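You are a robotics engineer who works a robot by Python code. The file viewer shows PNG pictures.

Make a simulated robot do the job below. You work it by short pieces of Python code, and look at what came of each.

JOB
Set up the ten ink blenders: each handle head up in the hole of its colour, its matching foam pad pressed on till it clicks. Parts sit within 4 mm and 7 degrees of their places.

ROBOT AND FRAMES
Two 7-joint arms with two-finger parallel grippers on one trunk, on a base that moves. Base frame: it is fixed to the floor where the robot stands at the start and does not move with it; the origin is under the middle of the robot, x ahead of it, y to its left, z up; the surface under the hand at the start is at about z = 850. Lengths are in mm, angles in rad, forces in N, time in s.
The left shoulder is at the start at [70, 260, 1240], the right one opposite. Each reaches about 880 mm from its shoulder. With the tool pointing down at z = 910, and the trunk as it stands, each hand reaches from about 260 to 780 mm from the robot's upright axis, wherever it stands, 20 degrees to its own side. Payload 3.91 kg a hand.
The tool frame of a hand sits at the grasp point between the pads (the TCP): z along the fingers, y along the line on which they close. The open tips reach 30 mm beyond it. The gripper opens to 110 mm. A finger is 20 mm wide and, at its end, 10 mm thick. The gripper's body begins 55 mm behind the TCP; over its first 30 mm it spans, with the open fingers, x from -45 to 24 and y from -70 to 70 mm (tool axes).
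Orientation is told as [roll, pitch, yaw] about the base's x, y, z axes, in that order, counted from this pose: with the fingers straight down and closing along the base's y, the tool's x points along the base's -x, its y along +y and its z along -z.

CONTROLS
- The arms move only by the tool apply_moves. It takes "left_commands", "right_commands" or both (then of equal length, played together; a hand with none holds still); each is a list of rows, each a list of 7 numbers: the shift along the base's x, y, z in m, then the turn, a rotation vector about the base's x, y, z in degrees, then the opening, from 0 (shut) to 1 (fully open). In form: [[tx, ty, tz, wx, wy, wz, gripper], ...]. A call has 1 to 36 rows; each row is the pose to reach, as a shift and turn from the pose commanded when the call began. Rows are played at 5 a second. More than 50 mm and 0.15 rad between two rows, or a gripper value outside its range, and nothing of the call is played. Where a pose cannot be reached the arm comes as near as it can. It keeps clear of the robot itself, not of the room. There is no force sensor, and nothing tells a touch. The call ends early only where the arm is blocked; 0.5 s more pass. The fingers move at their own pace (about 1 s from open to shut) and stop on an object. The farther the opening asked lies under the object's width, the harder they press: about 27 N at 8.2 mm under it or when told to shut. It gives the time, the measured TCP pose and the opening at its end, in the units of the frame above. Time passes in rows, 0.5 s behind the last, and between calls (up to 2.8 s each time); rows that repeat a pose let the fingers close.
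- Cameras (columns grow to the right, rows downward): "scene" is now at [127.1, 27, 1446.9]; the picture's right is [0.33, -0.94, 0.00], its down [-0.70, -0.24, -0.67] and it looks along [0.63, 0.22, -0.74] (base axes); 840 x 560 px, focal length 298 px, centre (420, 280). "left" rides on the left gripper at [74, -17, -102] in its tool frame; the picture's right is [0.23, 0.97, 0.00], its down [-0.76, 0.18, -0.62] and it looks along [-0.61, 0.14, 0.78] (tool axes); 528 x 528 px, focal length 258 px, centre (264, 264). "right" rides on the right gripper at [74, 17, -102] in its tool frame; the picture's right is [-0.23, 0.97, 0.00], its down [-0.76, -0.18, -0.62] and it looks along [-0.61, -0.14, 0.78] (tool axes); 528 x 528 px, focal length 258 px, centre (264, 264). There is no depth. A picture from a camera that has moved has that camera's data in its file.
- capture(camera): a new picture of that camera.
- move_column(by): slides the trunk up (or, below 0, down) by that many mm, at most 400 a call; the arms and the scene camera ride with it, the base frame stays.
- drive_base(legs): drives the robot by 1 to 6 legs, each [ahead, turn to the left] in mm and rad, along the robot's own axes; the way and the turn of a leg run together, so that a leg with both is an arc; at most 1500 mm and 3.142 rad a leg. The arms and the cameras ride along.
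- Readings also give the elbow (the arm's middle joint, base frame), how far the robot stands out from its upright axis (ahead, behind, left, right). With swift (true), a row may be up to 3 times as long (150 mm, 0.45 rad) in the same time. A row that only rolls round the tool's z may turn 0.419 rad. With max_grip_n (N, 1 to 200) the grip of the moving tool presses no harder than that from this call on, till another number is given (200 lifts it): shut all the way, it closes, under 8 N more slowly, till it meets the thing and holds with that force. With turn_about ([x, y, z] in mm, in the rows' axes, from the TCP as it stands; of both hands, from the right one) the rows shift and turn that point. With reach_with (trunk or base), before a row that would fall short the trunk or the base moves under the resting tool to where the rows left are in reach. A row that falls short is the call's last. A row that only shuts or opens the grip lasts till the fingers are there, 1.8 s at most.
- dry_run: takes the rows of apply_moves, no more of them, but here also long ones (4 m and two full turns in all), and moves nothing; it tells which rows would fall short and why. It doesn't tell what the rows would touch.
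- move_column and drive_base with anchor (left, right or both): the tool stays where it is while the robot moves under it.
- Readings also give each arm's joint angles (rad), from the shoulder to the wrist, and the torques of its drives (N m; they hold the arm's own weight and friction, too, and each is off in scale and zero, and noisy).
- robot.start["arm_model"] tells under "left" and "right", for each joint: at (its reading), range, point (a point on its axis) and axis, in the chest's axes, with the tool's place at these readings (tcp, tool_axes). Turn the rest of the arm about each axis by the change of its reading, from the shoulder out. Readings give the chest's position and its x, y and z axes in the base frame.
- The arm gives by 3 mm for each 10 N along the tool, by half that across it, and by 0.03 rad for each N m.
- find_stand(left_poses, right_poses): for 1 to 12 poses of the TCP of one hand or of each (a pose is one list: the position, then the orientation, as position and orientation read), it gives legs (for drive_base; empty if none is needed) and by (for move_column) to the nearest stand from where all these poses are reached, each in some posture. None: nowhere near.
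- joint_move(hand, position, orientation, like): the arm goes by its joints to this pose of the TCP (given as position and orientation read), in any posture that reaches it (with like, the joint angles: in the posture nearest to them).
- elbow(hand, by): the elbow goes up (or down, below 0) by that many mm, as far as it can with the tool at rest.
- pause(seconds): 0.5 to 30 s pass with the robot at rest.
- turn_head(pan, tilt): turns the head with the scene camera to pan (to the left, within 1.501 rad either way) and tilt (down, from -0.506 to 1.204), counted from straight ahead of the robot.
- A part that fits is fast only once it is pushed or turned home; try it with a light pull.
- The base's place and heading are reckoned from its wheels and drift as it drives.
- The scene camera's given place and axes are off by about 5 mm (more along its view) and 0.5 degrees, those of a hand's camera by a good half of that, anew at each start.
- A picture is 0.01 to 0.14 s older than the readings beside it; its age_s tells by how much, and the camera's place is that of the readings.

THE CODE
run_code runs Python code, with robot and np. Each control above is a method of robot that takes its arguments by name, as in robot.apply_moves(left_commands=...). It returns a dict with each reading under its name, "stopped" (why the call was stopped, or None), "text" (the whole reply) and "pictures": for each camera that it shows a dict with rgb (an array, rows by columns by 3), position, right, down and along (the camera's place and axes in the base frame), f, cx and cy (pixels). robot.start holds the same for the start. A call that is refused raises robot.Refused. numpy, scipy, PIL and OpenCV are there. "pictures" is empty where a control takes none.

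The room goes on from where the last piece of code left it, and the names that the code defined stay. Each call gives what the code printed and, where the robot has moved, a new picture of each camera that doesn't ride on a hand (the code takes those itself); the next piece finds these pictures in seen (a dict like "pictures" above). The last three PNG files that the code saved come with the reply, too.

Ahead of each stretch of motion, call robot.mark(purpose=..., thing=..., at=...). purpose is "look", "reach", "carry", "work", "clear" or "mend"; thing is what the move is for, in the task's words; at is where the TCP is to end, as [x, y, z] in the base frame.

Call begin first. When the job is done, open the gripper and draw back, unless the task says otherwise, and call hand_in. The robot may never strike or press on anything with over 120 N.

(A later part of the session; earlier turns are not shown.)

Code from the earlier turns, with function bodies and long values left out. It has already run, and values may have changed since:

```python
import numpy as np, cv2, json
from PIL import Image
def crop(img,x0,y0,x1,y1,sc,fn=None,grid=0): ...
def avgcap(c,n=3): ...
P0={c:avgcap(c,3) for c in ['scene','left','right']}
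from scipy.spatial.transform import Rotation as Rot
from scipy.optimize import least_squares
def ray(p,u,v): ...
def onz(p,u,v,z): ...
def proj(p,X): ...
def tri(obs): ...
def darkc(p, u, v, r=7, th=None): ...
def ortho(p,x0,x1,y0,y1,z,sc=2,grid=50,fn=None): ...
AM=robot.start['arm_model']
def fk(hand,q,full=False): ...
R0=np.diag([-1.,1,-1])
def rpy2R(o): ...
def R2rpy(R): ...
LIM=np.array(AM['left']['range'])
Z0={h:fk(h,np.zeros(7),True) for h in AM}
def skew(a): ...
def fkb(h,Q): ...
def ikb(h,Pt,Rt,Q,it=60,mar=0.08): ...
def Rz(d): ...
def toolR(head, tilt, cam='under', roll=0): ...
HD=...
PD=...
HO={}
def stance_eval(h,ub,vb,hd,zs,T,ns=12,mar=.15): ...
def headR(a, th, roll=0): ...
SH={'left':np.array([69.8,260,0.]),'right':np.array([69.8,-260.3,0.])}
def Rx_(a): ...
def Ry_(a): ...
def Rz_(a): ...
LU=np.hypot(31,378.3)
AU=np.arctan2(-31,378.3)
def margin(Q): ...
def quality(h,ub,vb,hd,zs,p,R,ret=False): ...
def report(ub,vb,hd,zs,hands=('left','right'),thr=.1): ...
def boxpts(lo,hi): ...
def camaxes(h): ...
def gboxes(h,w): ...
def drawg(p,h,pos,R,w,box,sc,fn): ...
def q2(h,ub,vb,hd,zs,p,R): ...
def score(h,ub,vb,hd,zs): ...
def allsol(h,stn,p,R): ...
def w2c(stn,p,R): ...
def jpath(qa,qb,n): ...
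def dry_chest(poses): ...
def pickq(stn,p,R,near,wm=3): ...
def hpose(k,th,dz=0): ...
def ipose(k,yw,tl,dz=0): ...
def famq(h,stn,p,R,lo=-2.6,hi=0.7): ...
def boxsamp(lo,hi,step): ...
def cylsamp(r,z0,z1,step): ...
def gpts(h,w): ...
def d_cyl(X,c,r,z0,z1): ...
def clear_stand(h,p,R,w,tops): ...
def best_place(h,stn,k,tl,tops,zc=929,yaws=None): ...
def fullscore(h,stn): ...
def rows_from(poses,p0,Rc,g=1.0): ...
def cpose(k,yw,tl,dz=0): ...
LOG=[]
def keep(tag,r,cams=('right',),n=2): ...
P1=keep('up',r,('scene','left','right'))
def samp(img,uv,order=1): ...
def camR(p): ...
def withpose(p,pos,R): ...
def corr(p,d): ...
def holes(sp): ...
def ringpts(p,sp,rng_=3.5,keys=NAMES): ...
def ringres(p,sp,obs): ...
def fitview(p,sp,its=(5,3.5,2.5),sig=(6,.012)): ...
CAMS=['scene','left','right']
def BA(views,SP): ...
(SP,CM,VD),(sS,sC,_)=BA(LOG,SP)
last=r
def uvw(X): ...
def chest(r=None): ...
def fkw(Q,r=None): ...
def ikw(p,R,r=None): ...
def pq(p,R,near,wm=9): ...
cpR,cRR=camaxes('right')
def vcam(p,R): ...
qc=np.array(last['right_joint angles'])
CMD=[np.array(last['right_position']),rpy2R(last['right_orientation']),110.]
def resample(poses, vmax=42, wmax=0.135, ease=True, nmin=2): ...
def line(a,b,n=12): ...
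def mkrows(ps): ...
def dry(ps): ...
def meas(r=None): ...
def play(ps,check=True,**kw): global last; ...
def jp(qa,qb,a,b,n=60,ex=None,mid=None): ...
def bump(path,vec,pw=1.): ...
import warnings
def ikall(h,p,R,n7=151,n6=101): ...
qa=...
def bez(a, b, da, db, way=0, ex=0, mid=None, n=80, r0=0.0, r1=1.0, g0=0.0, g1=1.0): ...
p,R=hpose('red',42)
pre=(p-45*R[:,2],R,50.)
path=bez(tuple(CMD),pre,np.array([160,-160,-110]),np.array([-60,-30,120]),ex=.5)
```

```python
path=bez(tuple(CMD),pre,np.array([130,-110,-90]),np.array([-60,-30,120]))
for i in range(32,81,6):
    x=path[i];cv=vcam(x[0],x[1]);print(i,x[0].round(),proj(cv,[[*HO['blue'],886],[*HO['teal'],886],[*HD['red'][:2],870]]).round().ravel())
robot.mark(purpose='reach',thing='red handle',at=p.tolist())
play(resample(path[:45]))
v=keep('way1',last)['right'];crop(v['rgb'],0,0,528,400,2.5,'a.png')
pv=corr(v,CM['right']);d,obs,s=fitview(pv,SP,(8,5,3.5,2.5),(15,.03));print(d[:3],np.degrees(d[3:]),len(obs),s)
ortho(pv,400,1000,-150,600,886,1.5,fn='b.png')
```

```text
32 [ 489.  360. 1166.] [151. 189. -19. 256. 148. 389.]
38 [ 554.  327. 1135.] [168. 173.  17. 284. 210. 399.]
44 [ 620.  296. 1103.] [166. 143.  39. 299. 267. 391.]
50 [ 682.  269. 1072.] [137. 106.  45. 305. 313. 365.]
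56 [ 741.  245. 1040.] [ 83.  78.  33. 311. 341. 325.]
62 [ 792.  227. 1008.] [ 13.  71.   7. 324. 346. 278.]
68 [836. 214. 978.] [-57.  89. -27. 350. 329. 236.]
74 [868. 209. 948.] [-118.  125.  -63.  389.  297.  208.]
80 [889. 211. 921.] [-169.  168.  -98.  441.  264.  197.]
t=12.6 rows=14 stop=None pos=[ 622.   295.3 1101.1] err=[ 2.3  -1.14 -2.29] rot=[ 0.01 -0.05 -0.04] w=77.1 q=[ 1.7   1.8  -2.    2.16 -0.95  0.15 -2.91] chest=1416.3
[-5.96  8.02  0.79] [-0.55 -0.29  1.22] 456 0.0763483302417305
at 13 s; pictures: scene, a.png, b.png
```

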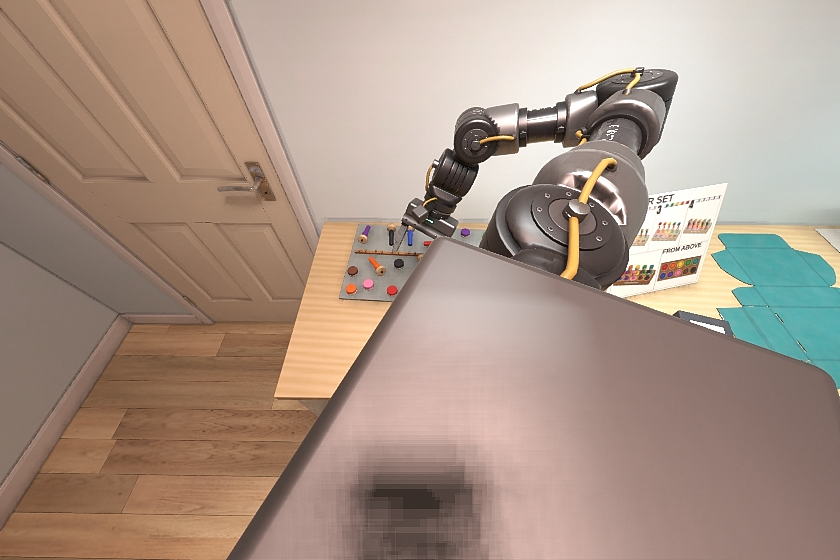

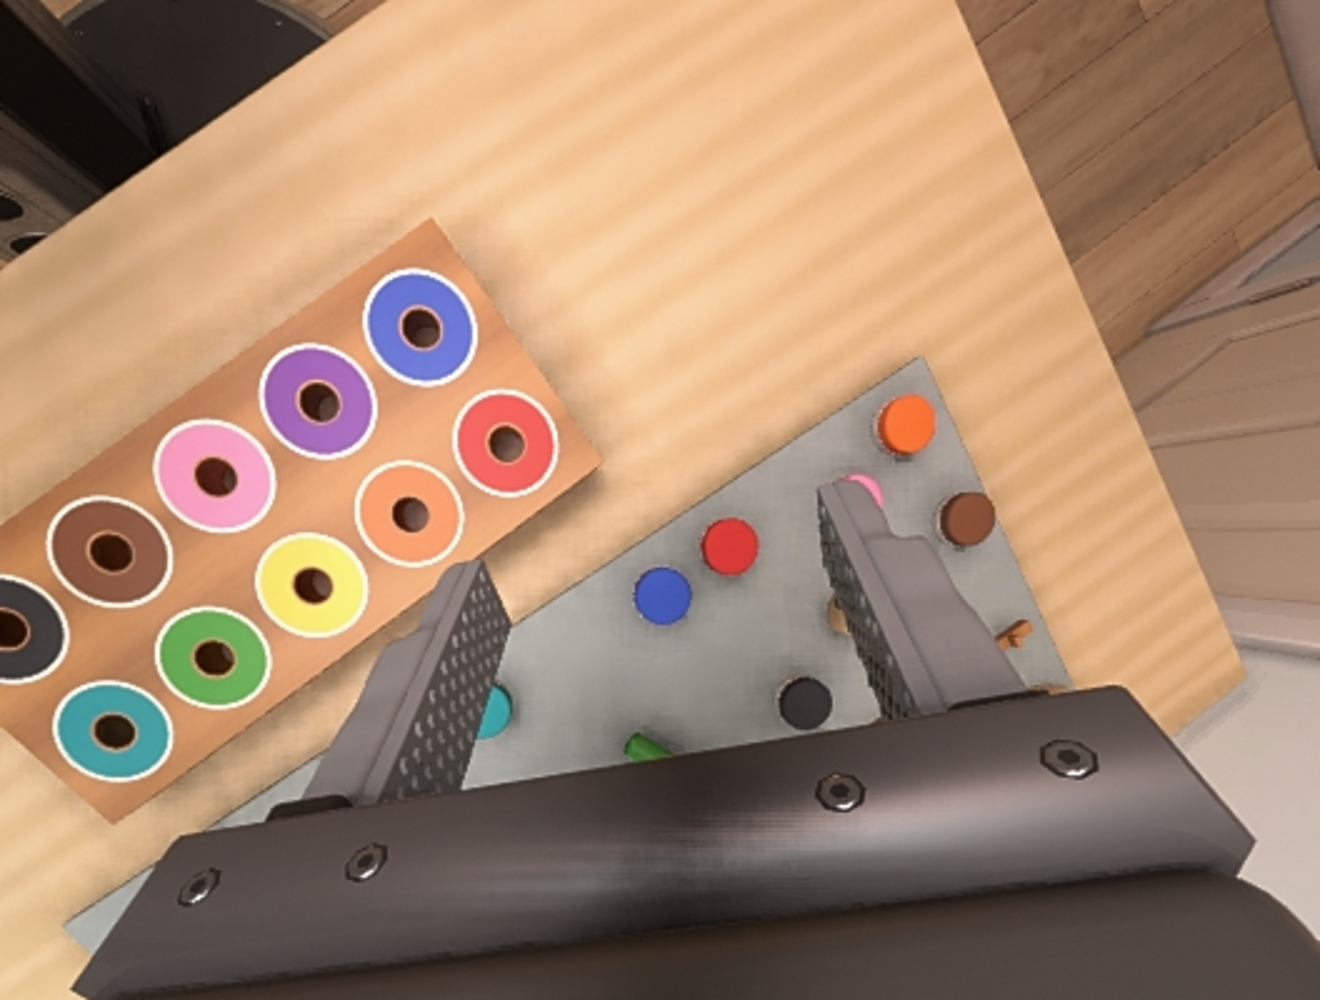

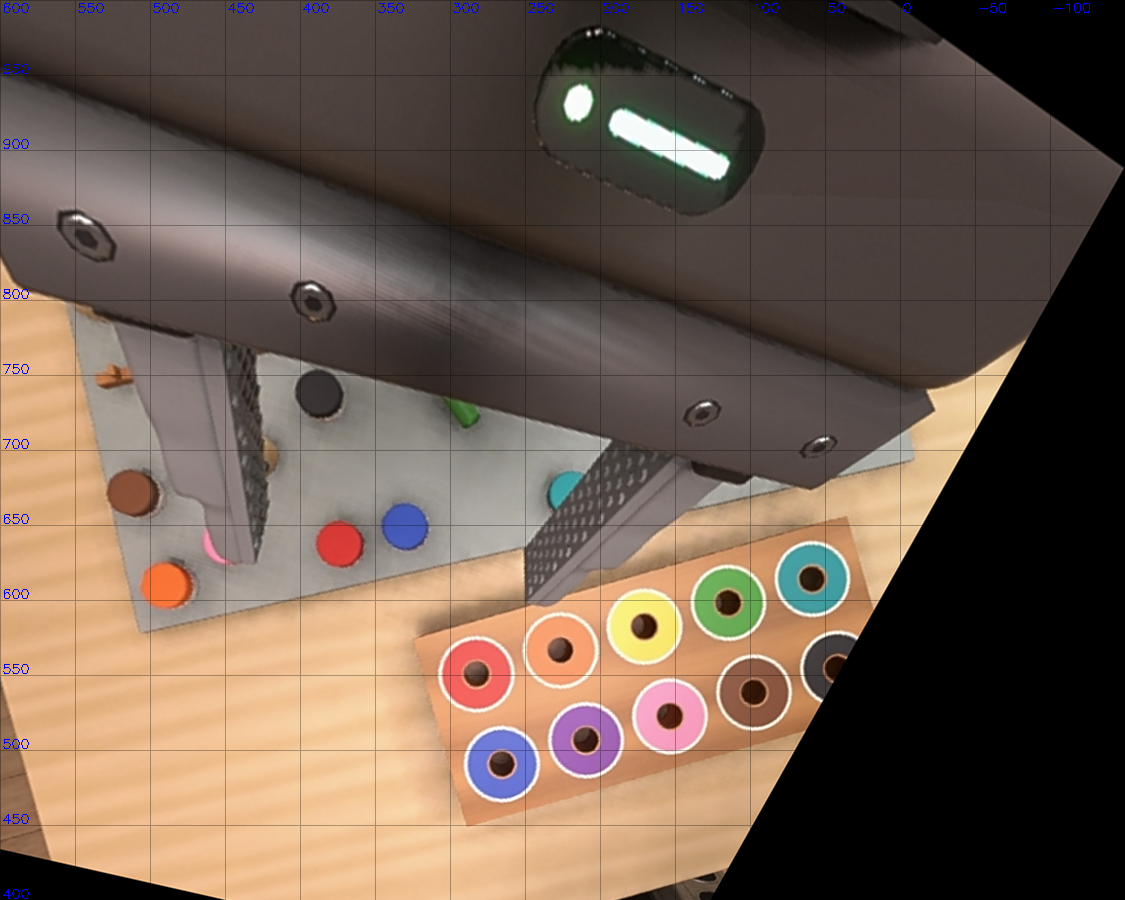

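```python
def toolcam(v,d=None):
    # camera in the tool frame, from the picture's data
    q=corr(v,CM['right'] if d is None else d);p,R=meas(v['r']);return withpose(q,R.T@(q['position']-p),R.T@camR(q))
for v in [LOG[2],LOG[5],LOG[7],LOG[8]]:
    q=toolcam(v,np.zeros(6));print(v['tag'],q['position'],np.degrees(Rot.from_matrix(cRR.T@camR(q)).as_rotvec()))
def overlay(v,box,sc,pts=(),lines=(),col=(0,255,0)):
    a=np.array(crop(v['rgb'],*box,sc,grid=10))
    for u in pts: cv2.circle(a,tuple(((np.array(u)-box[:2])*sc).round().astype(int)),2,col,-1)
    for u,w in lines: cv2.line(a,tuple(((np.array(u)-box[:2])*sc).round().astype(int)),tuple(((np.array(w)-box[:2])*sc).round().astype(int)),col,1)
    return a
out=[]
for v in [LOG[7],LOG[8]]:
    q=toolcam(v);w=v['r']['right_grip_width'];row=[]
    for s in (-1,1):
        X=np.array([[10,s*w/2,30],[-10,s*w/2,30],[10,s*(w/2+10),30],[10,s*w/2,0],[-10,s*w/2,10]]);uv=proj(q,X);c=uv[0].round().astype(int)
        row.append(overlay(v,(c[0]-40,c[1]-20,c[0]+40,c[1]+50),9,pts=uv))
    out.append(np.hstack(row))
Image.fromarray(np.vstack(out)).save('a.png')
```

```text
start [  73.01   16.53 -102.37] [ 0.07  0.01 -0.12]
up [  73.42   17.83 -101.47] [ 0.07 -0.03 -0.13]
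drv [  74.52   17.18 -100.62] [ 0.11 -0.03 -0.  ]
way1 [  74.46   16.37 -102.82] [ 0.01  0.03 -0.1 ]
at 13 s; pictures: a.png
```

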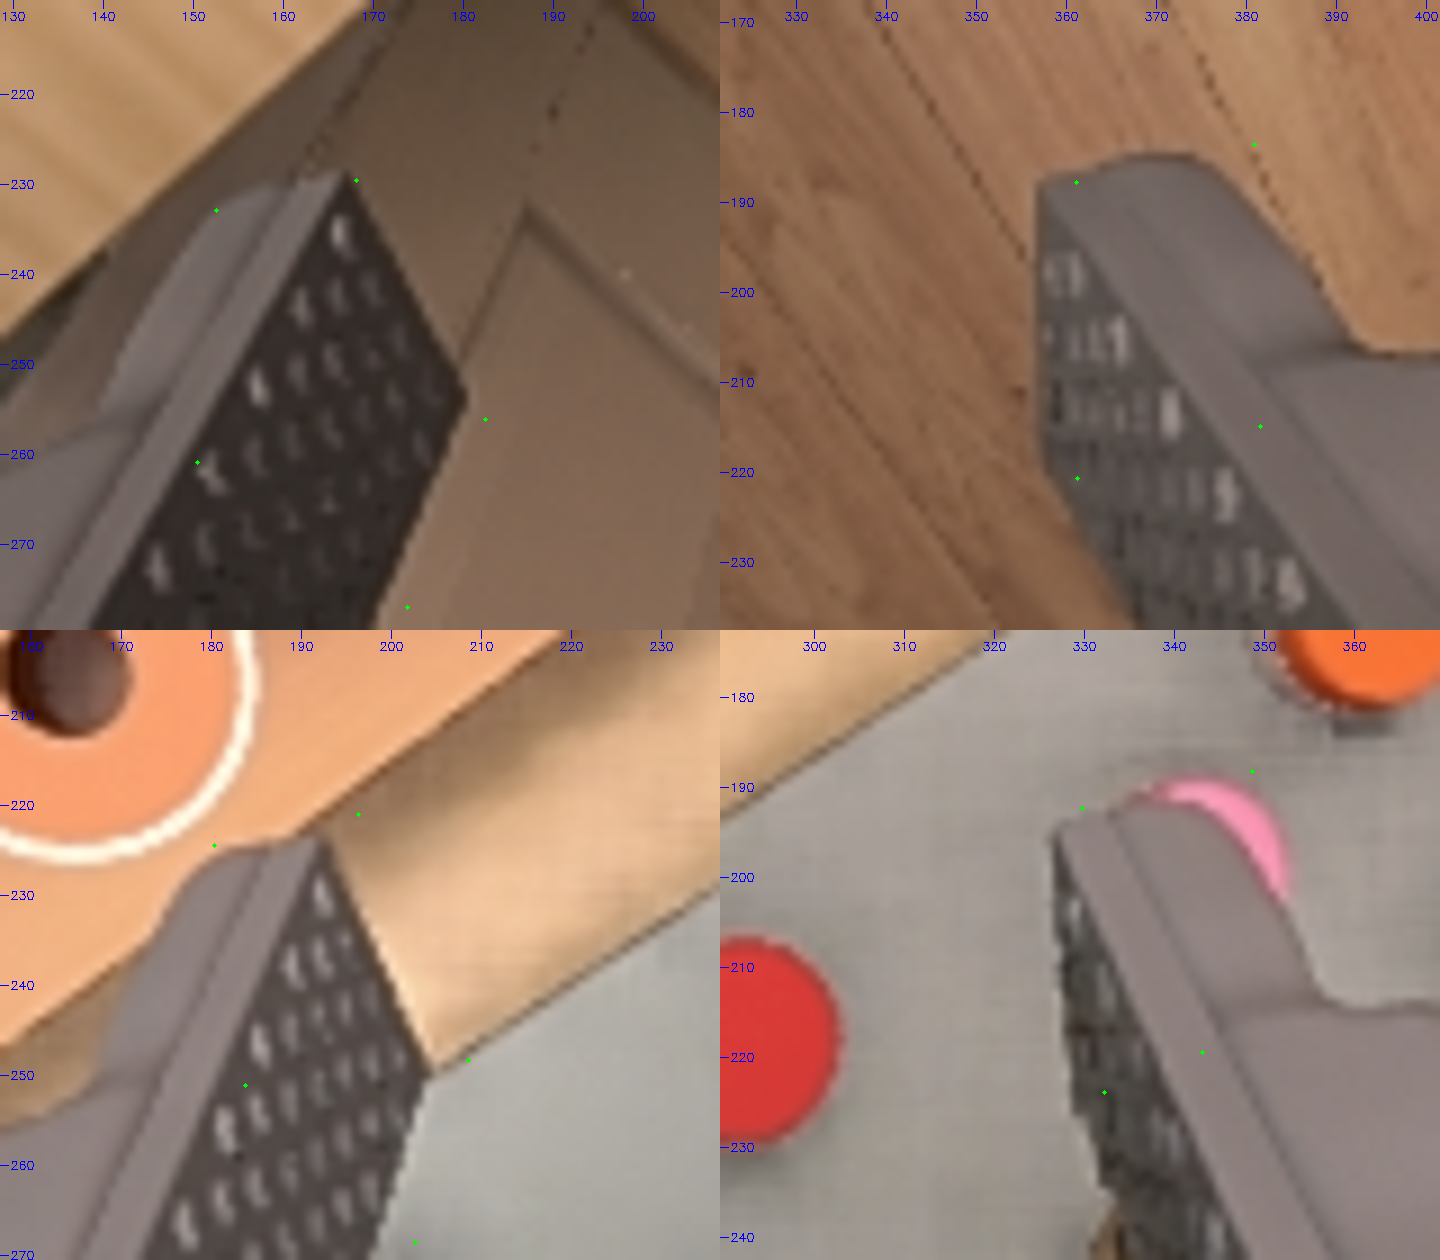

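```python
for c in ('scene','left','right'): print(c,P1[c]['position']-P0[c]['position'])
FOBS=[((10,-55.15,30),(167.4,229.0)),((-10,-55.15,30),(180.9,254.6)),((10,55.15,30),(357.2,188.4)),((-10,55.15,30),(357.4,219.7)),
      ((10,-38.55,30),(193.1,223.8)),((-10,-38.55,30),(204.7,250.3)),((10,38.55,30),(326.8,195.0)),((-10,38.55,30),(329.1,226.3))]
FX=np.array([f[0] for f in FOBS],float);FU=np.array([f[1] for f in FOBS])
def nomcam():
    vs=[toolcam(v,np.zeros(6)) for v in LOG if v['cam']=='right']
    return withpose(vs[0],np.mean([v['position'] for v in vs],0),Rot.from_matrix([camR(v) for v in vs]).mean().as_matrix())
LOG[8]['obs']=obs
SP2=SP.copy();SP2[:2]+=[-5,8];SP2[3]+=.01
def BA2(verbose=True):
    global SP,SP2,CM,TC
    views=[v for v in LOG if len(v.get('obs',()))>=25];n=len(views);NC=nomcam()
    def un(x):
        sp=x[:7];s2=sp.copy();s2[[0,1,3]]=x[7:10]
        return sp,s2,{c:x[10+6*i:16+6*i] for i,c in enumerate(CAMS)},x[28:].reshape(n,6)
    def vres(p,d,sp,s2,cm):
        ob=p['obs'][::max(1,len(p['obs'])//120)]
        return np.r_[ringres(corr(p,cm[p['cam']]+d),sp if p['tag'] in('start','up') else s2,ob)/.35,d[:3]/.6,d[3:]/.0012]
    def f(x):
        sp,s2,cm,vd=un(x);r=[vres(p,d,sp,s2,cm) for p,d in zip(views,vd)]
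        for c in CAMS:
            s=1 if c=='scene' else .6
            r+=[cm[c][:3]/(np.array([3,3,5])*s),cm[c][3:]/(.007*s)]
        r.append(((proj(corr(NC,cm['right']),FX)-FU)/1.0).ravel())
        return np.concatenate(r)
    x0=np.r_[SP,SP2[[0,1,3]],np.concatenate([CM[c] for c in CAMS]),np.concatenate([v.get('vd',np.zeros(6)) for v in views])]
    s=least_squares(f,x0,x_scale='jac');sd=np.sqrt(np.diag(np.linalg.inv(s.jac.T@s.jac)))
    SP,SP2,CM,vd=un(s.x);TC=corr(NC,CM['right'])
    for p,d in zip(views,vd):
        p['vd']=d;p['c']=corr(p,CM[p['cam']]+d)
        if verbose:print(p['tag'],p['cam'],d[:3],np.degrees(d[3:]),ringres(p['c'],SP if p['tag'] in('start','up') else SP2,p['obs']).std().round(2))
    print('SP',SP,'SP2',SP2[:3],np.degrees([SP[3],SP2[3]]),sd[:10]);print('right',CM['right'][:3],np.degrees(CM['right'][3:]),sd[22:25],np.degrees(sd[25:28]))
    print('finger res',(proj(TC,FX)-FU).ravel(),'cam in tool',TC['position'])
BA2()
def o2n(X):
    X=np.array(X,float);c=np.r_[SP[:2],0];return (X-c)@Rz(np.degrees(SP2[3]-SP[3])).T+np.r_[SP2[:2],0]
def camo2n(p): return withpose(p,o2n(p['position']),Rz(np.degrees(SP2[3]-SP[3]))@camR(p))
```

```text
scene [  0.5   0.2 179.4]
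left [  0.7   1.5 179. ]
right [  1.    0.7 179. ]
start scene [-0.09 -0.09  0.03] [0.01 0.   0.01] 0.13
start left [ 0.21 -0.03 -0.08] [-0.    0.   -0.02] 0.09
start right [0.22 0.31 0.23] [-0.01 -0.    0.02] 0.11
up scene [ 0.01  0.02 -0.02] [-0.  0. -0.] 0.14
up left [-0.24 -0.14 -0.  ] [ 0.01 -0.   -0.01] 0.07
up right [-0.21 -0.04 -0.34] [ 0.02 -0.   -0.  ] 0.09
way1 right [-0.05 -0.05  0.24] [-0.03 -0.01 -0.01] 0.08
SP [556.23 155.22 888.94   0.25  57.9   61.85  23.94] SP2 [552.78 163.79 888.94] [14.52 15.82] [0.97 0.73 1.36 0.   0.17 0.19 0.07 0.85 0.81 0.  ]
right [ 2.13  0.04 -0.92] [-0.12 -0.09  0.11] [0.31 0.33 0.61] [0.09 0.09 0.11]
finger res [-0.5  -0.14  0.27  0.61  0.38 -0.46  0.46  0.71 -0.07 -0.55  0.87  0.11 -0.68 -0.31 -0.19 -0.19] cam in tool [  73.9    19.18 -102.56]
at 13 s; pictures: none, as the robot has not moved
```

```python
dyaw=np.degrees(SP2[3]-SP[3])
HN={k:(*o2n([x,y,0])[:2],a+dyaw) for k,(x,y,a) in HD.items()}
x,y,a=HN['red'];R=headR(a,42);p=np.array([x,y,872])-23*R[:,2];pre2=(p-48*R[:,2],R,50.)
def retarget(path,b):
    e=b[0]-path[-1][0];w=Rot.from_matrix(b[1]@path[-1][1].T).as_rotvec();t=np.linspace(0,1,len(path))
    return [(x[0]+e*s,Rot.from_rotvec(w*s).as_matrix()@x[1],x[2]) for x,s in zip(path,t)]
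rs=resample(retarget(path[44:],pre2));print(dry(rs+[(p,R,50)]))
play(rs)
v=keep('pre red',last)['right'];crop(v['rgb'],0,0,528,400,2.5,'a.png');crop(v['rgb'],200,90,330,240,8,'b.png',10)
```

```text
every row is in reach
t=15.8 rows=10 stop=None pos=[886.5 224.5 921.9] err=[ 1.96 -0.74 -2.86] rot=[ 0.08  0.11 -0.31] w=50.3 q=[ 0.1   1.16 -1.61  0.41  0.97  0.84 -1.29] chest=1420.4
at 16 s; pictures: scene, a.png, b.png
```

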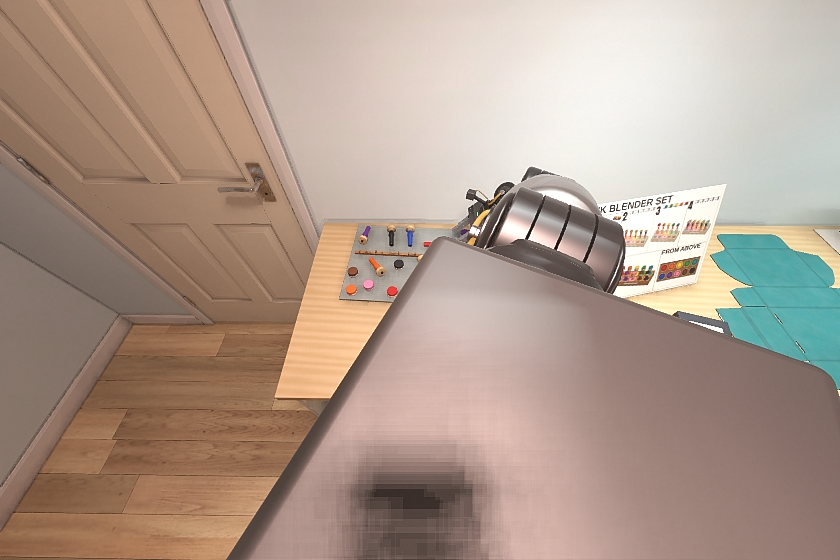

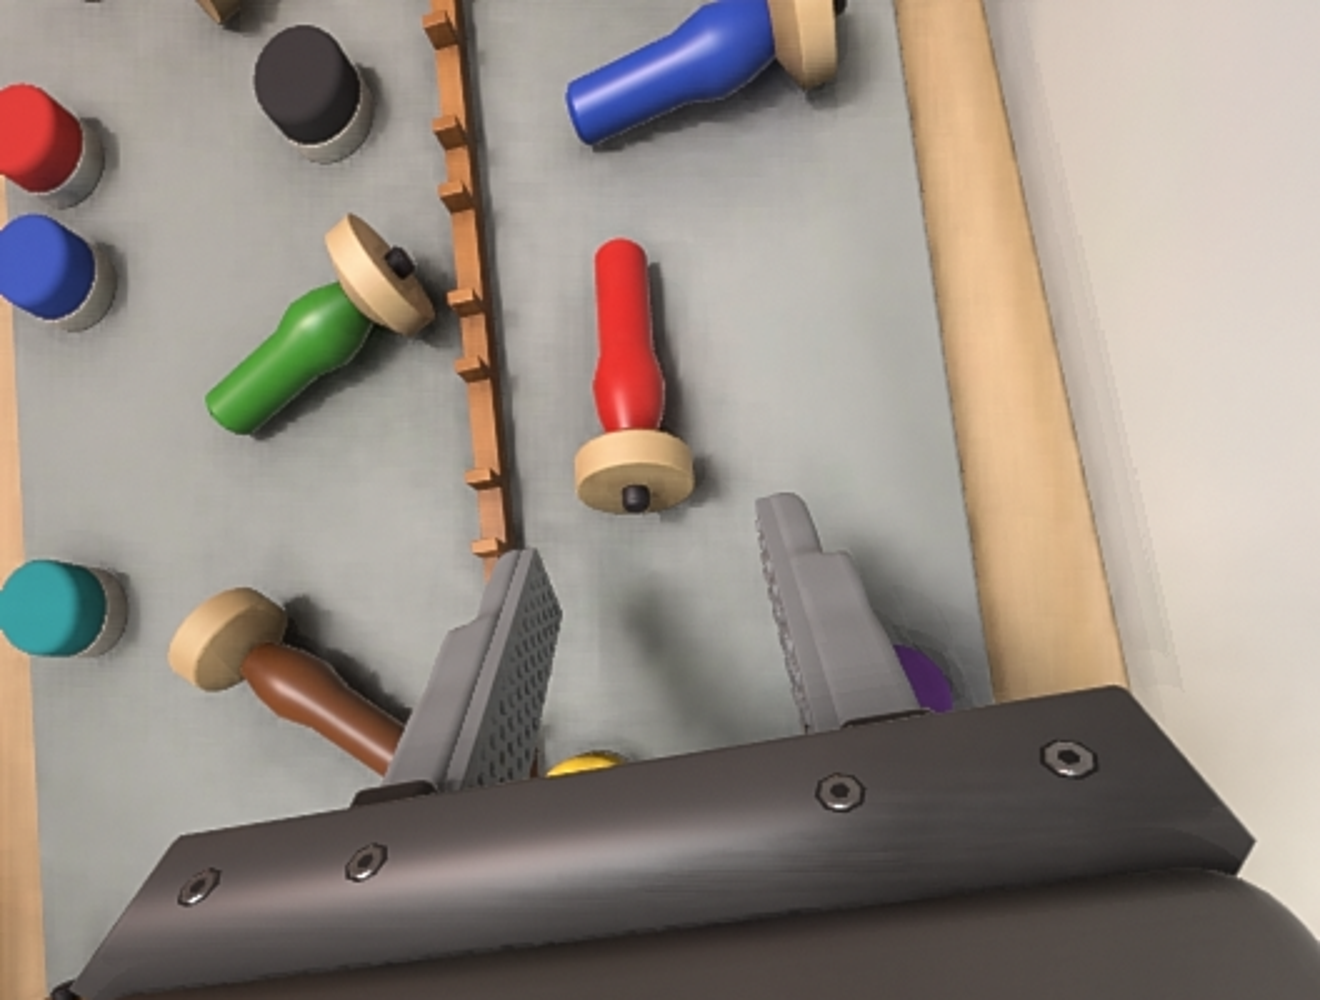

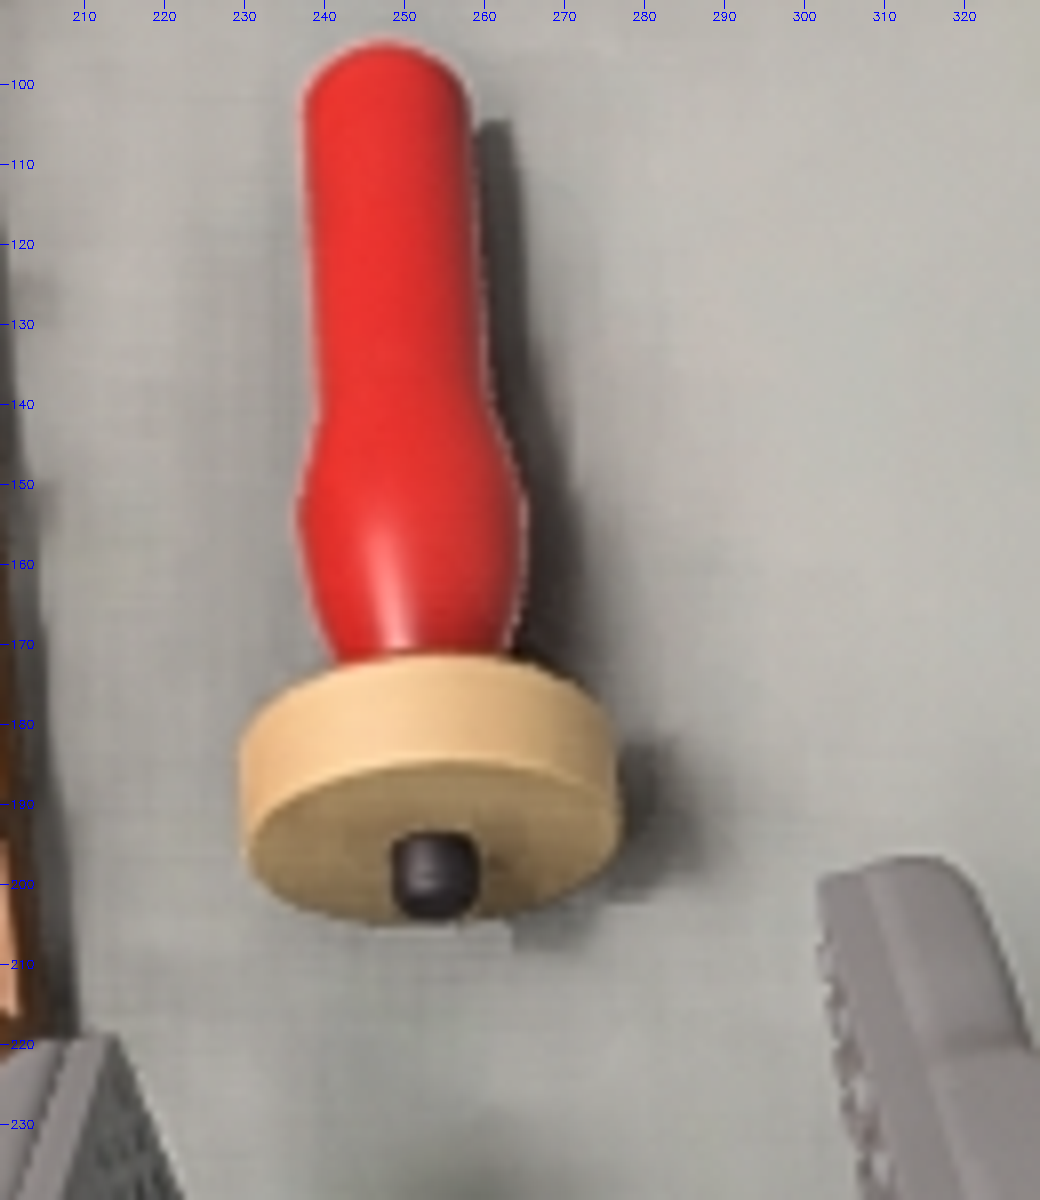

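```python
# handle: origin at centre of the head's top face, axis toward the stud. shape = [Rhead,Thead,cone,Rneck,sB,Rb,sS,Rstem,Len,Hstud,Rstud,Rm]
HS=np.array([16.2,8.5,3.5,6.5,29,9.3,37,7.3,76,5.5,3.5,8.6])
def hprof(s):
    Rh,Th,co,Rn,sB,Rb,sS,Rs,Ln,Hs,Rst,Rm=s
    return np.array([[Hs,0],[Hs,Rst-1.2],[Hs-1.2,Rst],[0,Rst],[0,Rh],[-Th,Rh],[-Th-co,Rn],[(-Th-co-sB)/2,Rm],[-sB,Rb],[-sS,Rs],[-Ln+1.3,Rs],[-Ln,Rs-1.3],[-Ln,0]])
def frame(a):
    a=a/np.linalg.norm(a);e=np.cross(a,[0,0,1.]) if abs(a[2])<.7 else np.cross(a,[1.,0,0]);e/=np.linalg.norm(e);return np.stack([e,np.cross(a,e),a],1)
def inside(pr,X,tol=.25):
    s=X[...,2];r=np.hypot(X[...,0],X[...,1]);xs=pr[::-1,0]+np.arange(len(pr))*1e-6
    return r<np.minimum(np.interp(s+tol,xs,pr[::-1,1],0,0),np.interp(s-tol,xs,pr[::-1,1],0,0))-tol
def cands(pr,O,F,C,step=1.5,creases=()):
    c=F.T@(C-O);rho=np.hypot(c[0],c[1]);ph0=np.arctan2(c[1],c[0]);out=[]
    d=pr[:-1]-pr[1:];ln=np.linalg.norm(d,axis=1)+1e-9;ns=-d[:,1]/ln;nr=d[:,0]/ln
    for i in range(len(pr)-1):
        if abs(nr[i])<.2: continue
        n=max(1,int(ln[i]/step))
        for t in (np.arange(n)+.5)/n:
            s,r=pr[i]*(1-t)+pr[i+1]*t;cs=(r-ns[i]/nr[i]*(c[2]-s))/rho
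            if abs(cs)<1:
                for sg in (1,-1): out.append((i,t,ph0+sg*np.arccos(cs),0))
    for i in range(1,len(pr)-1):
        s,r=pr[i];convex=(ns[i-1]*nr[i]-nr[i-1]*ns[i])>1e-3
        if not convex and i not in creases: continue
        ph=np.linspace(0,2*np.pi,max(8,int(2*np.pi*r/step)),endpoint=False)
        f0=nr[i-1]*(rho*np.cos(ph-ph0)-r)+ns[i-1]*(c[2]-s);f1=nr[i]*(rho*np.cos(ph-ph0)-r)+ns[i]*(c[2]-s)
        for x in ph[f0*f1<0]: out.append((i,0,x,1))
        if i in creases:
            for x in ph[(f0>0)&(f1>0)]: out.append((i,0,x,2))
    out=np.array(out);X=cpts(pr,out);dv=c-X;dv/=np.linalg.norm(dv,axis=1)[:,None]
    return out[~inside(pr,X[:,None]+dv[:,None]*np.arange(1,90,1.)[None,:,None]).any(1)]
def cpts(pr,cd,dt=0,dp=0):
    i=cd[:,0].astype(int);t=(cd[:,1]+dt)[:,None];sr=pr[i]*(1-t)+pr[i+1]*t
    return np.stack([sr[:,1]*np.cos(cd[:,2]+dp),sr[:,1]*np.sin(cd[:,2]+dp),sr[:,0]],1)
def gripmask(v):
    if v['cam']=='scene': return np.zeros(v['rgb'].shape[:2],np.uint8)
    h=v['cam'];w=v['r'][h+'_grip_width'];cp,cR=camaxes(h);q=TC if h=='right' else withpose(v,cp,cR)
    m=np.zeros(v['rgb'].shape[:2],np.uint8)
    for b in gboxes(h,w)[:4]+[boxpts((-24,-70,-70),(24,70,-55))]:
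        cv2.fillConvexPoly(m,cv2.convexHull(proj(q,b).round().astype(np.int32)),1)
    m[345:]=1
    return m
def edges(v,cam,pr,O,F,W,creases=(),usemask=True,segs=None):
    C=np.array(cam['position']);dist=np.linalg.norm(C-O)
    cd=cands(pr,O,F,C,max(1.,dist/cam['f']*1.5),creases)
    if segs is not None: cd=cd[np.isin(cd[:,0],segs)]
    X=cpts(pr,cd);uv=proj(cam,X@F.T+O)
    X2=np.where((cd[:,3]==0)[:,None],cpts(pr,cd,dt=.02),cpts(pr,cd,dp=.02));t=proj(cam,X2@F.T+O)-uv;t/=np.linalg.norm(t,axis=1)[:,None]+1e-12
    n=np.stack([t[:,1],-t[:,0]],1);H,Wd=v['rgb'].shape[:2]
    ok=(uv[:,0]>4)&(uv[:,0]<Wd-4)&(uv[:,1]>4)&(uv[:,1]<H-4)&(((X@F.T+O)-C)@cam['along']>10)
    if usemask is not False:
        m=v.setdefault('mask',cv2.dilate(gripmask(v),np.ones((5,5),np.uint8))) if usemask is True else usemask
        ii=np.clip(uv,0,[Wd-1,H-1]).astype(int);ok&=m[ii[:,1],ii[:,0]]==0
    cd,uv,n,t=cd[ok],uv[ok],n[ok],t[ok]
    if not len(cd): return cd,uv,n
    xs=np.arange(-W-1,W+1.01,.25);G=uv[:,None]+n[:,None]*xs[None,:,None]
    if 'feat' not in v:
        f=v['rgb'].astype(np.float32);l=f.mean(2,keepdims=True);v['feat']=cv2.GaussianBlur(.45*l+1.3*(f-l),(0,0),.5)
    c=sum(samp(v['feat'],G+t[:,None]*o,1) for o in (-.7,0,.7))/3
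    g=np.linalg.norm(c[:,4:]-c[:,:-4],axis=2);x=xs[2:-2]
    sc=g*np.exp(-.5*(x/(W*.9))**2);j=np.clip(sc.argmax(1),2,len(x)-3);k=np.arange(len(j))
    for _ in range(3): j=np.clip(j+(g[k,j+1]>g[k,j])*1-((g[k,j-1]>g[k,j])&(g[k,j+1]<=g[k,j]))*1,2,len(x)-3)
    a,b,cc=g[k,j-2],g[k,j],g[k,j+2];off=x[j]+np.clip(.5*(a-cc)/(a-2*b+cc-1e-9),-1,1)*.5
    good=(b>7)&(np.abs(off)<=W)
    return cd[good],(uv+n*off[:,None])[good],n[good]
def fitobjs(objs,proff,shape,free=None,Ws=(4,3,2,1.5,1.2),creases=(),prior=None,segs=None):
    # objs: list of dict(O,a,views=[(v,cam)],sigO,siga)
    shape=shape.copy();free=[] if free is None else list(free);sh0=shape.copy()
    for o in objs: o['O0']=o['O'].copy();o['a0']=o['a'].copy()
    for W in Ws:
        pr=proff(shape);E=[]
        for o in objs:
            F=frame(o['a']);o['F']=F;o['E']=[edges(v,c,pr,o['O'],F,W*min(1,max(.55,250/np.linalg.norm(c['position']-o['O']))),creases,o.get('mask',True),segs) for v,c in o['views']]
        def pose(o,x): return o['O']+x[:3],o['F']@Rot.from_rotvec([x[3]/50,x[4]/50,0]).as_matrix()
        def f(x):
            s=shape.copy();s[free]+=x[5*len(objs):];pr=proff(s);r=[]
            for i,o in enumerate(objs):
                O,F=pose(o,x[5*i:5*i+5])
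                for (v,c),(cd,uv,n) in zip(o['views'],o['E']):
                    if len(cd): r.append(((proj(c,cpts(pr,cd)@F.T+O)-uv)*n).sum(1)/.35)
                r.append(np.repeat((O-o['O0'])/o.get('sigO',10)/5,25));r.append(np.repeat((F[:,2]-o['a0'])/o.get('siga',.3)/5,25))
            r.append((s-sh0)[free]/2)
            return np.concatenate(r)
        s=least_squares(f,np.zeros(5*len(objs)+len(free)),loss='cauchy',f_scale=max(1,W/1.5),max_nfev=30)
        for i,o in enumerate(objs):
            O,F=pose(o,s.x[5*i:5*i+5]);o['O']=O;o['a']=F[:,2];o['F']=F
        shape[free]+=s.x[5*len(objs):]
    pr=proff(shape)
    for o in objs:
        e=[((proj(c,cpts(pr,cd)@o['F'].T+o['O'])-uv)*n).sum(1) for (v,c),(cd,uv,n) in zip(o['views'],o['E']) if len(cd)]
        o['res']=[(len(x),round(float(np.median(np.abs(x))),2)) for x in e]
    return shape
def showfit(o,pr,iv=0,size=600,creases=(),pad=10):
    v,c=o['views'][iv];F=frame(o['a']);cd=cands(pr,o['O'],F,np.array(c['position']),1.5,creases);uv=proj(c,cpts(pr,cd)@F.T+o['O'])
    m=(uv.min(0)+uv.max(0))/2;h=int((uv.max(0)-uv.min(0)).max()/2+pad);x0,y0=int(m[0])-h,int(m[1])-h;sc=size/(2*h)
    M=np.array([[sc,0,-x0*sc+sc/2-.5],[0,sc,-y0*sc+sc/2-.5]]);a=cv2.warpAffine(np.ascontiguousarray(v['rgb']),M,(size,size),flags=cv2.INTER_CUBIC)
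    for u in uv: cv2.circle(a,tuple(((u-[x0,y0])*sc).round().astype(int)),1,(0,255,255),-1)
    return a
def grid(ims,n,fn):
    ims=list(ims)
    while len(ims)%n: ims.append(np.zeros_like(ims[0]))
    Image.fromarray(np.vstack([np.hstack(ims[i:i+n]) for i in range(0,len(ims),n)])).save(fn)
def azv(a,el=7): return Rz(a)@np.array([np.cos(np.radians(el)),0,np.sin(np.radians(el))])
vr=LOG[-1];cr=corr(vr,CM['right'])
OLD=[(v,camo2n(v['c'])) for v in LOG[:6]]
HB={}
for k in ['red','green','brown']:
    x,y,a=HN[k];HB[k]=dict(O=np.array([x,y,872.])+4*azv(a),a=azv(a),views=[(vr,cr)],sigO=np.array([10,10,1.5]),siga=np.array([.3,.3,.03]))
HB['red']['O']=onz(cr,253.8,195.5,872.5)
HB['green']['O']=onz(cr,385/2.5,270/2.5,872.5)
HB['blue']=dict(O=onz(cr,835/2.5,0/2.5,872.5),a=azv(20),views=[(vr,cr)],sigO=np.array([10,10,1.5]),siga=np.array([.3,.3,.03]))
fitobjs(list(HB.values()),hprof,HS,Ws=(7,5,4,3,2),creases=(4,))
for k,o in HB.items(): print(k,o['O'],o['a'],o['res'])
grid([showfit(o,hprof(HS),creases=(4,)) for o in HB.values()],2,'a.png')
```

```text
red [869.1  267.01 876.23] [ 0.2  -0.97  0.14] [(289, 0.35)]
green [788.18 329.76 876.29] [0.81 0.57 0.13] [(221, 0.29)]
brown [759.92 212.11 880.99] [-0.89  0.46  0.03] [(101, 0.47)]
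blue [906.89 407.81 872.63] [0.95 0.31 0.09] [(107, 0.33)]
at 16 s; pictures: a.png
```

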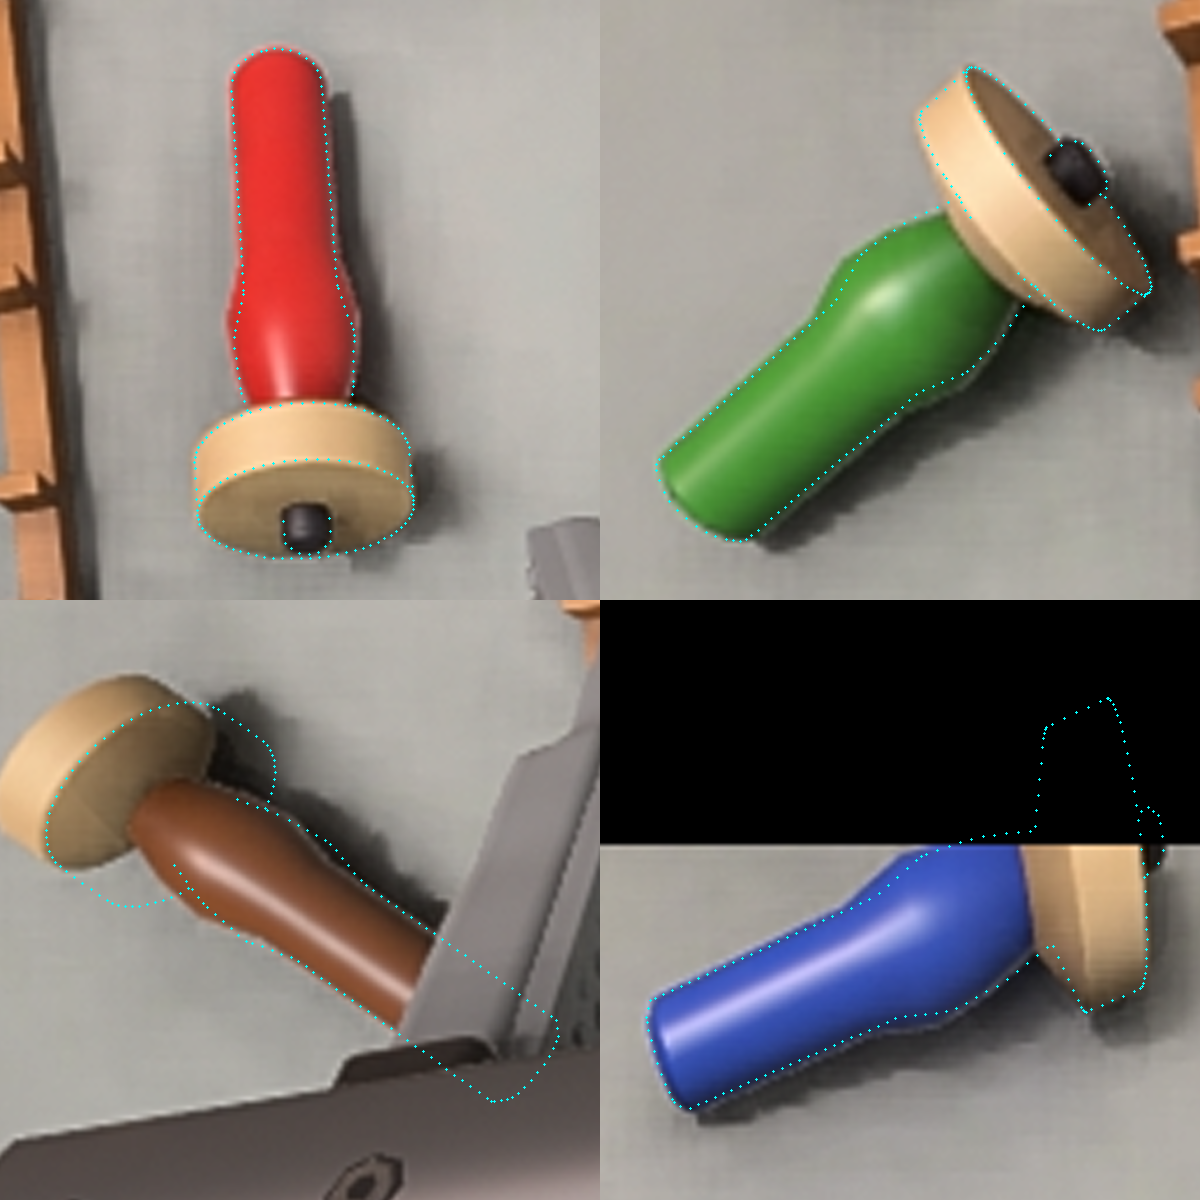

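```python
HN['blue']=(*o2n([915,386,0])[:2],15+dyaw);HN['black']=(*o2n([899,451,0])[:2],16+dyaw)
def seen_in(v,c,X):
    uv=proj(c,X);H,W=v['rgb'].shape[:2]
    if (uv<3).any() or uv[:,0].max()>W-3 or uv[:,1].max()>H-3: return False
    if v['cam']=='scene': return uv[:,0].max()<484
    m=v.setdefault('mask',cv2.dilate(gripmask(v),np.ones((5,5),np.uint8)));i=uv.astype(int);return not m[i[:,1],i[:,0]].any()
HA={}
for k,(x,y,a) in HN.items():
    O=np.array([x,y,872.])+4*azv(a);X=O+np.outer([0,-35,-72],azv(a))
    vs=[(v,c) for v,c in OLD if seen_in(v,c,X)]
    if k=='yellow': vs=[OLD[0]]
    HA[k]=dict(O=O,a=azv(a),views=vs,sigO=np.array([10,10,2]),siga=np.array([.3,.3,.03]))
fitobjs(list(HA.values()),hprof,HS,Ws=(6,5,4,3,2,2),creases=())
for k,o in HA.items(): print(k,o['O'],round(np.degrees(np.arctan2(o['a'][1],o['a'][0])),1),round(np.degrees(np.arcsin(o['a'][2])),1),o['res'])
grid([showfit(o,hprof(HS),iv=-1,size=300,pad=4) for o in HA.values()],5,'a.png')
# pads: origin at centre of the top face. shape=[R,edge,Hfoam,Rbase,H]
PS=np.array([15.7,1.5,10,15.7,18])
def pprof(s):
    R,e,Hf,Rb,H=s
    return np.array([[0,0],[0,R-e],[-e*.3,R-e*.3],[-e,R],[-Hf,R],[-Hf-.01,Rb],[-H,Rb],[-H,0]])
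PD.update({'red':(649,367),'orange':(622,490),'yellow':(870,160),'green':(951,120),'teal':(679,205),'blue':(659,322),'purple':(946,197),'pink':(653,446),'brown':(687,512),'black':(754,380)})
PA={}
for k,(x,y) in PD.items():
    O=o2n([x,y,872.]);vs=[(v,c) for v,c in OLD+[(LOG[8],LOG[8]['c'])] if seen_in(v,c,O+np.array([[10,0,0],[-10,0,0.]]))]
    PA[k]=dict(O=O,a=np.array([0,0,1.]),views=vs,sigO=np.array([10,10,3]),siga=.002)
fitobjs(list(PA.values()),pprof,PS,Ws=(5,4,3,2,2),creases=(4,),segs=(1,2,3,4))
for k,o in PA.items(): print(k,o['O'],o['res'])
grid([showfit(o,pprof(PS),iv=-1,size=300,pad=4,creases=(4,)) for o in PA.values()],5,'b.png')
```

```text
red [869.63 267.47 873.74] -78.0 6.5 [(52, 0.16), (45, 0.19), (59, 0.25)]
orange [693.77 432.93 875.52] -129.9 7.7 [(55, 0.11), (100, 0.19), (51, 0.14), (78, 0.19), (56, 0.19)]
yellow [939.56  47.57 871.49] -135.9 6.9 [(56, 0.24)]
green [786.73 330.61 873.97] 35.9 5.7 [(49, 0.16), (47, 0.16), (66, 0.23)]
teal [706.34  96.48 875.15] 108.6 7.8 [(78, 0.18), (69, 0.11), (69, 0.21)]
purple [801.32 543.4  876.42] -173.2 7.6 [(47, 0.15), (46, 0.11), (66, 0.13)]
pink [844.63  54.64 873.37] -10.3 6.9 [(60, 0.18)]
brown [742.78 215.66 874.68] 152.6 7.6 [(56, 0.15), (57, 0.15)]
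blue [905.99 406.28 873.9 ] 17.0 4.9 [(43, 0.14), (42, 0.14), (50, 0.22)]
black [889.48 470.92 873.06] 19.7 5.1 [(43, 0.16), (40, 0.16), (51, 0.19), (44, 0.13)]
red [639.49 379.28 874.87] [(31, 0.12), (48, 0.31), (26, 0.23), (36, 0.23), (32, 0.24), (53, 0.23)]
orange [610.49 500.33 875.18] [(27, 0.26), (48, 0.3), (25, 0.19), (36, 0.33), (50, 0.18)]
yellow [868.9  178.13 871.91] [(26, 0.21), (22, 0.33), (28, 0.26)]
green [953.79 140.19 872.19] [(24, 0.17), (22, 0.13)]
teal [677.42 218.97 871.33] [(31, 0.14), (25, 0.19)]
blue [651.6  333.59 875.44] [(30, 0.19), (46, 0.24), (28, 0.19), (26, 0.18), (37, 0.24), (32, 0.26), (57, 0.13)]
purple [943.05 216.58 873.93] [(25, 0.26), (23, 0.15)]
pink [641.54 457.31 875.45] [(28, 0.18), (47, 0.32), (24, 0.19), (31, 0.34), (22, 0.19)]
brown [675.16 524.26 875.24] [(26, 0.11), (44, 0.11), (24, 0.15), (35, 0.13), (48, 0.15)]
black [745.11 394.05 874.98] [(27, 0.14), (24, 0.14), (34, 0.27), (28, 0.18), (45, 0.16)]
at 16 s; pictures: a.png, b.png
```

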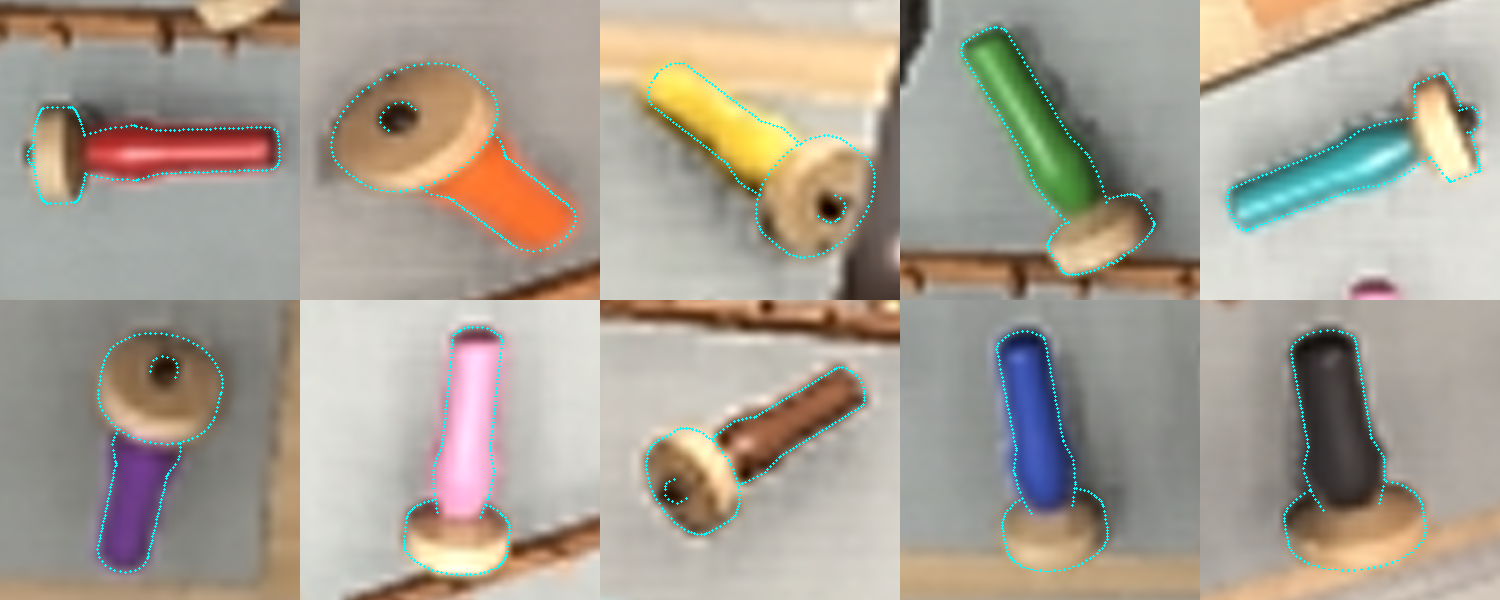

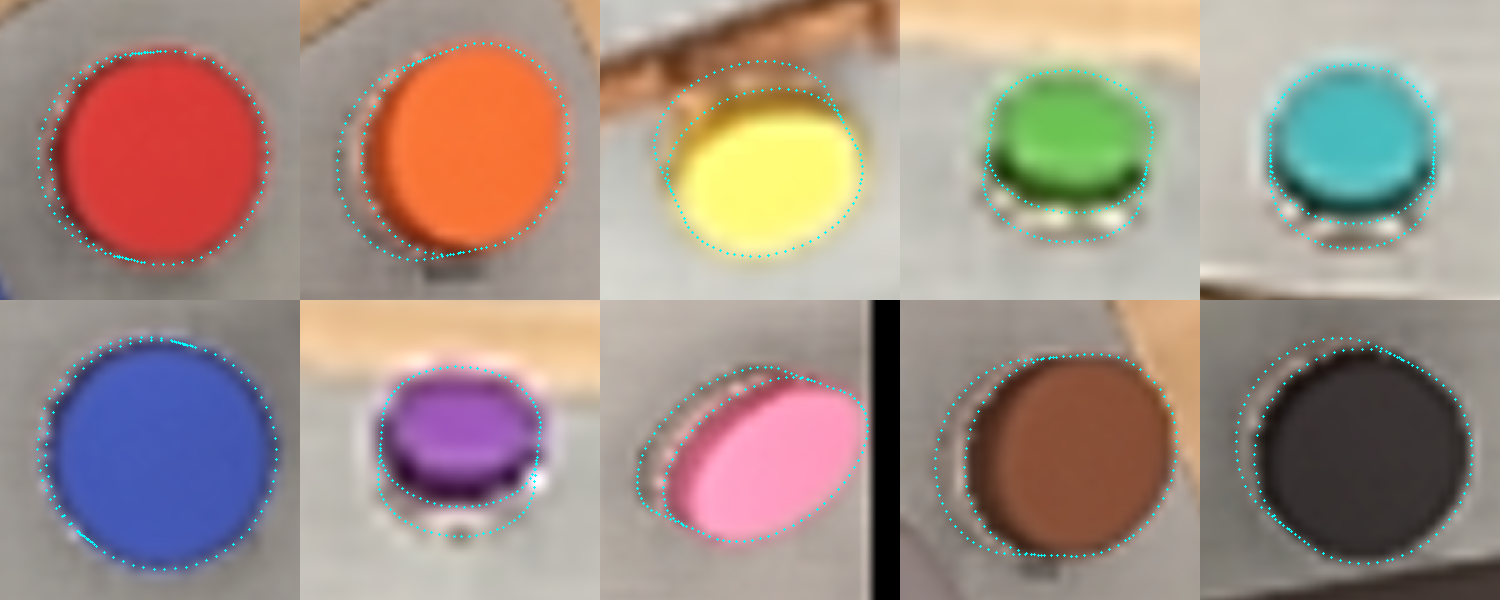

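```python
for k in ['red','green','blue','brown']: HA[k]['views'].append((vr,cr));HA[k]['sigO']=10
HS=fitobjs([HA[k] for k in ['red','green','blue','brown','teal','orange']],hprof,HS,free=range(12),Ws=(4,3,2,1.5,1.5),creases=(4,))
print(HS)
for k,o in HA.items(): print(k,o['O'],round(np.degrees(np.arctan2(o['a'][1],o['a'][0])),1),round(np.degrees(np.arcsin(o['a'][2])),1),o['res'])
for k in ['red','black','blue','teal']: PA[k]['views'].append((vr,cr))
PS=fitobjs([PA[k] for k in ['red','black','blue','teal']],pprof,PS,free=range(5),Ws=(5,4,3,2,1.5),creases=(4,))
print(PS)
for k in ['red','black','blue','teal']: print(k,PA[k]['O'],PA[k]['res'])
grid([showfit(HA[k],hprof(HS),iv=-1,size=450,creases=(4,)) for k in ['red','green','brown']]+[showfit(PA[k],pprof(PS),iv=-1,size=450,creases=(4,)) for k in ['black','blue','teal']],3,'a.png')
crop(vr['rgb'],120,60,220,200,9,'b.png',10)
```

```text
[16.23  9.18  5.68  6.29 31.88 10.39 42.56  7.8  75.36  5.28  3.77  9.29]
red [868.8  267.29 874.59] -78.9 7.2 [(57, 0.14), (57, 0.17), (59, 0.14), (297, 0.14)]
orange [693.92 432.87 874.69] -129.6 7.4 [(65, 0.14), (100, 0.11), (60, 0.14), (87, 0.18), (70, 0.15)]
yellow [939.56  47.57 871.49] -135.9 6.9 [(56, 0.24)]
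green [787.14 330.79 874.72] 36.1 7.2 [(48, 0.11), (42, 0.13), (64, 0.18), (214, 0.18)]
teal [706.58  96.68 874.73] 108.3 7.3 [(104, 0.15), (77, 0.17), (77, 0.14)]
purple [801.32 543.4  876.42] -173.2 7.6 [(47, 0.15), (46, 0.11), (66, 0.13)]
pink [844.63  54.64 873.37] -10.3 6.9 [(60, 0.18)]
brown [742.63 216.18 874.61] 152.1 7.1 [(72, 0.11), (65, 0.1), (139, 0.17)]
blue [907.11 406.76 873.92] 17.1 6.4 [(43, 0.15), (38, 0.11), (51, 0.13), (109, 0.28)]
black [889.48 470.92 873.06] 19.7 5.1 [(43, 0.16), (40, 0.16), (51, 0.19), (44, 0.13)]
[15.7   4.94 11.4  14.53 20.51]
red [639.78 379.88 876.98] [(36, 0.08), (60, 0.35), (28, 0.21), (40, 0.19), (33, 0.18), (67, 0.29), (54, 0.22)]
black [745.41 394.36 876.83] [(35, 0.2), (27, 0.15), (38, 0.21), (35, 0.19), (49, 0.17), (85, 0.1)]
blue [651.9  333.94 877.04] [(39, 0.17), (58, 0.26), (37, 0.23), (30, 0.17), (40, 0.14), (38, 0.21), (64, 0.15), (58, 0.25)]
teal [674.3  218.14 876.89] [(38, 0.18), (28, 0.18), (54, 0.27)]
at 16 s; pictures: a.png, b.png
```

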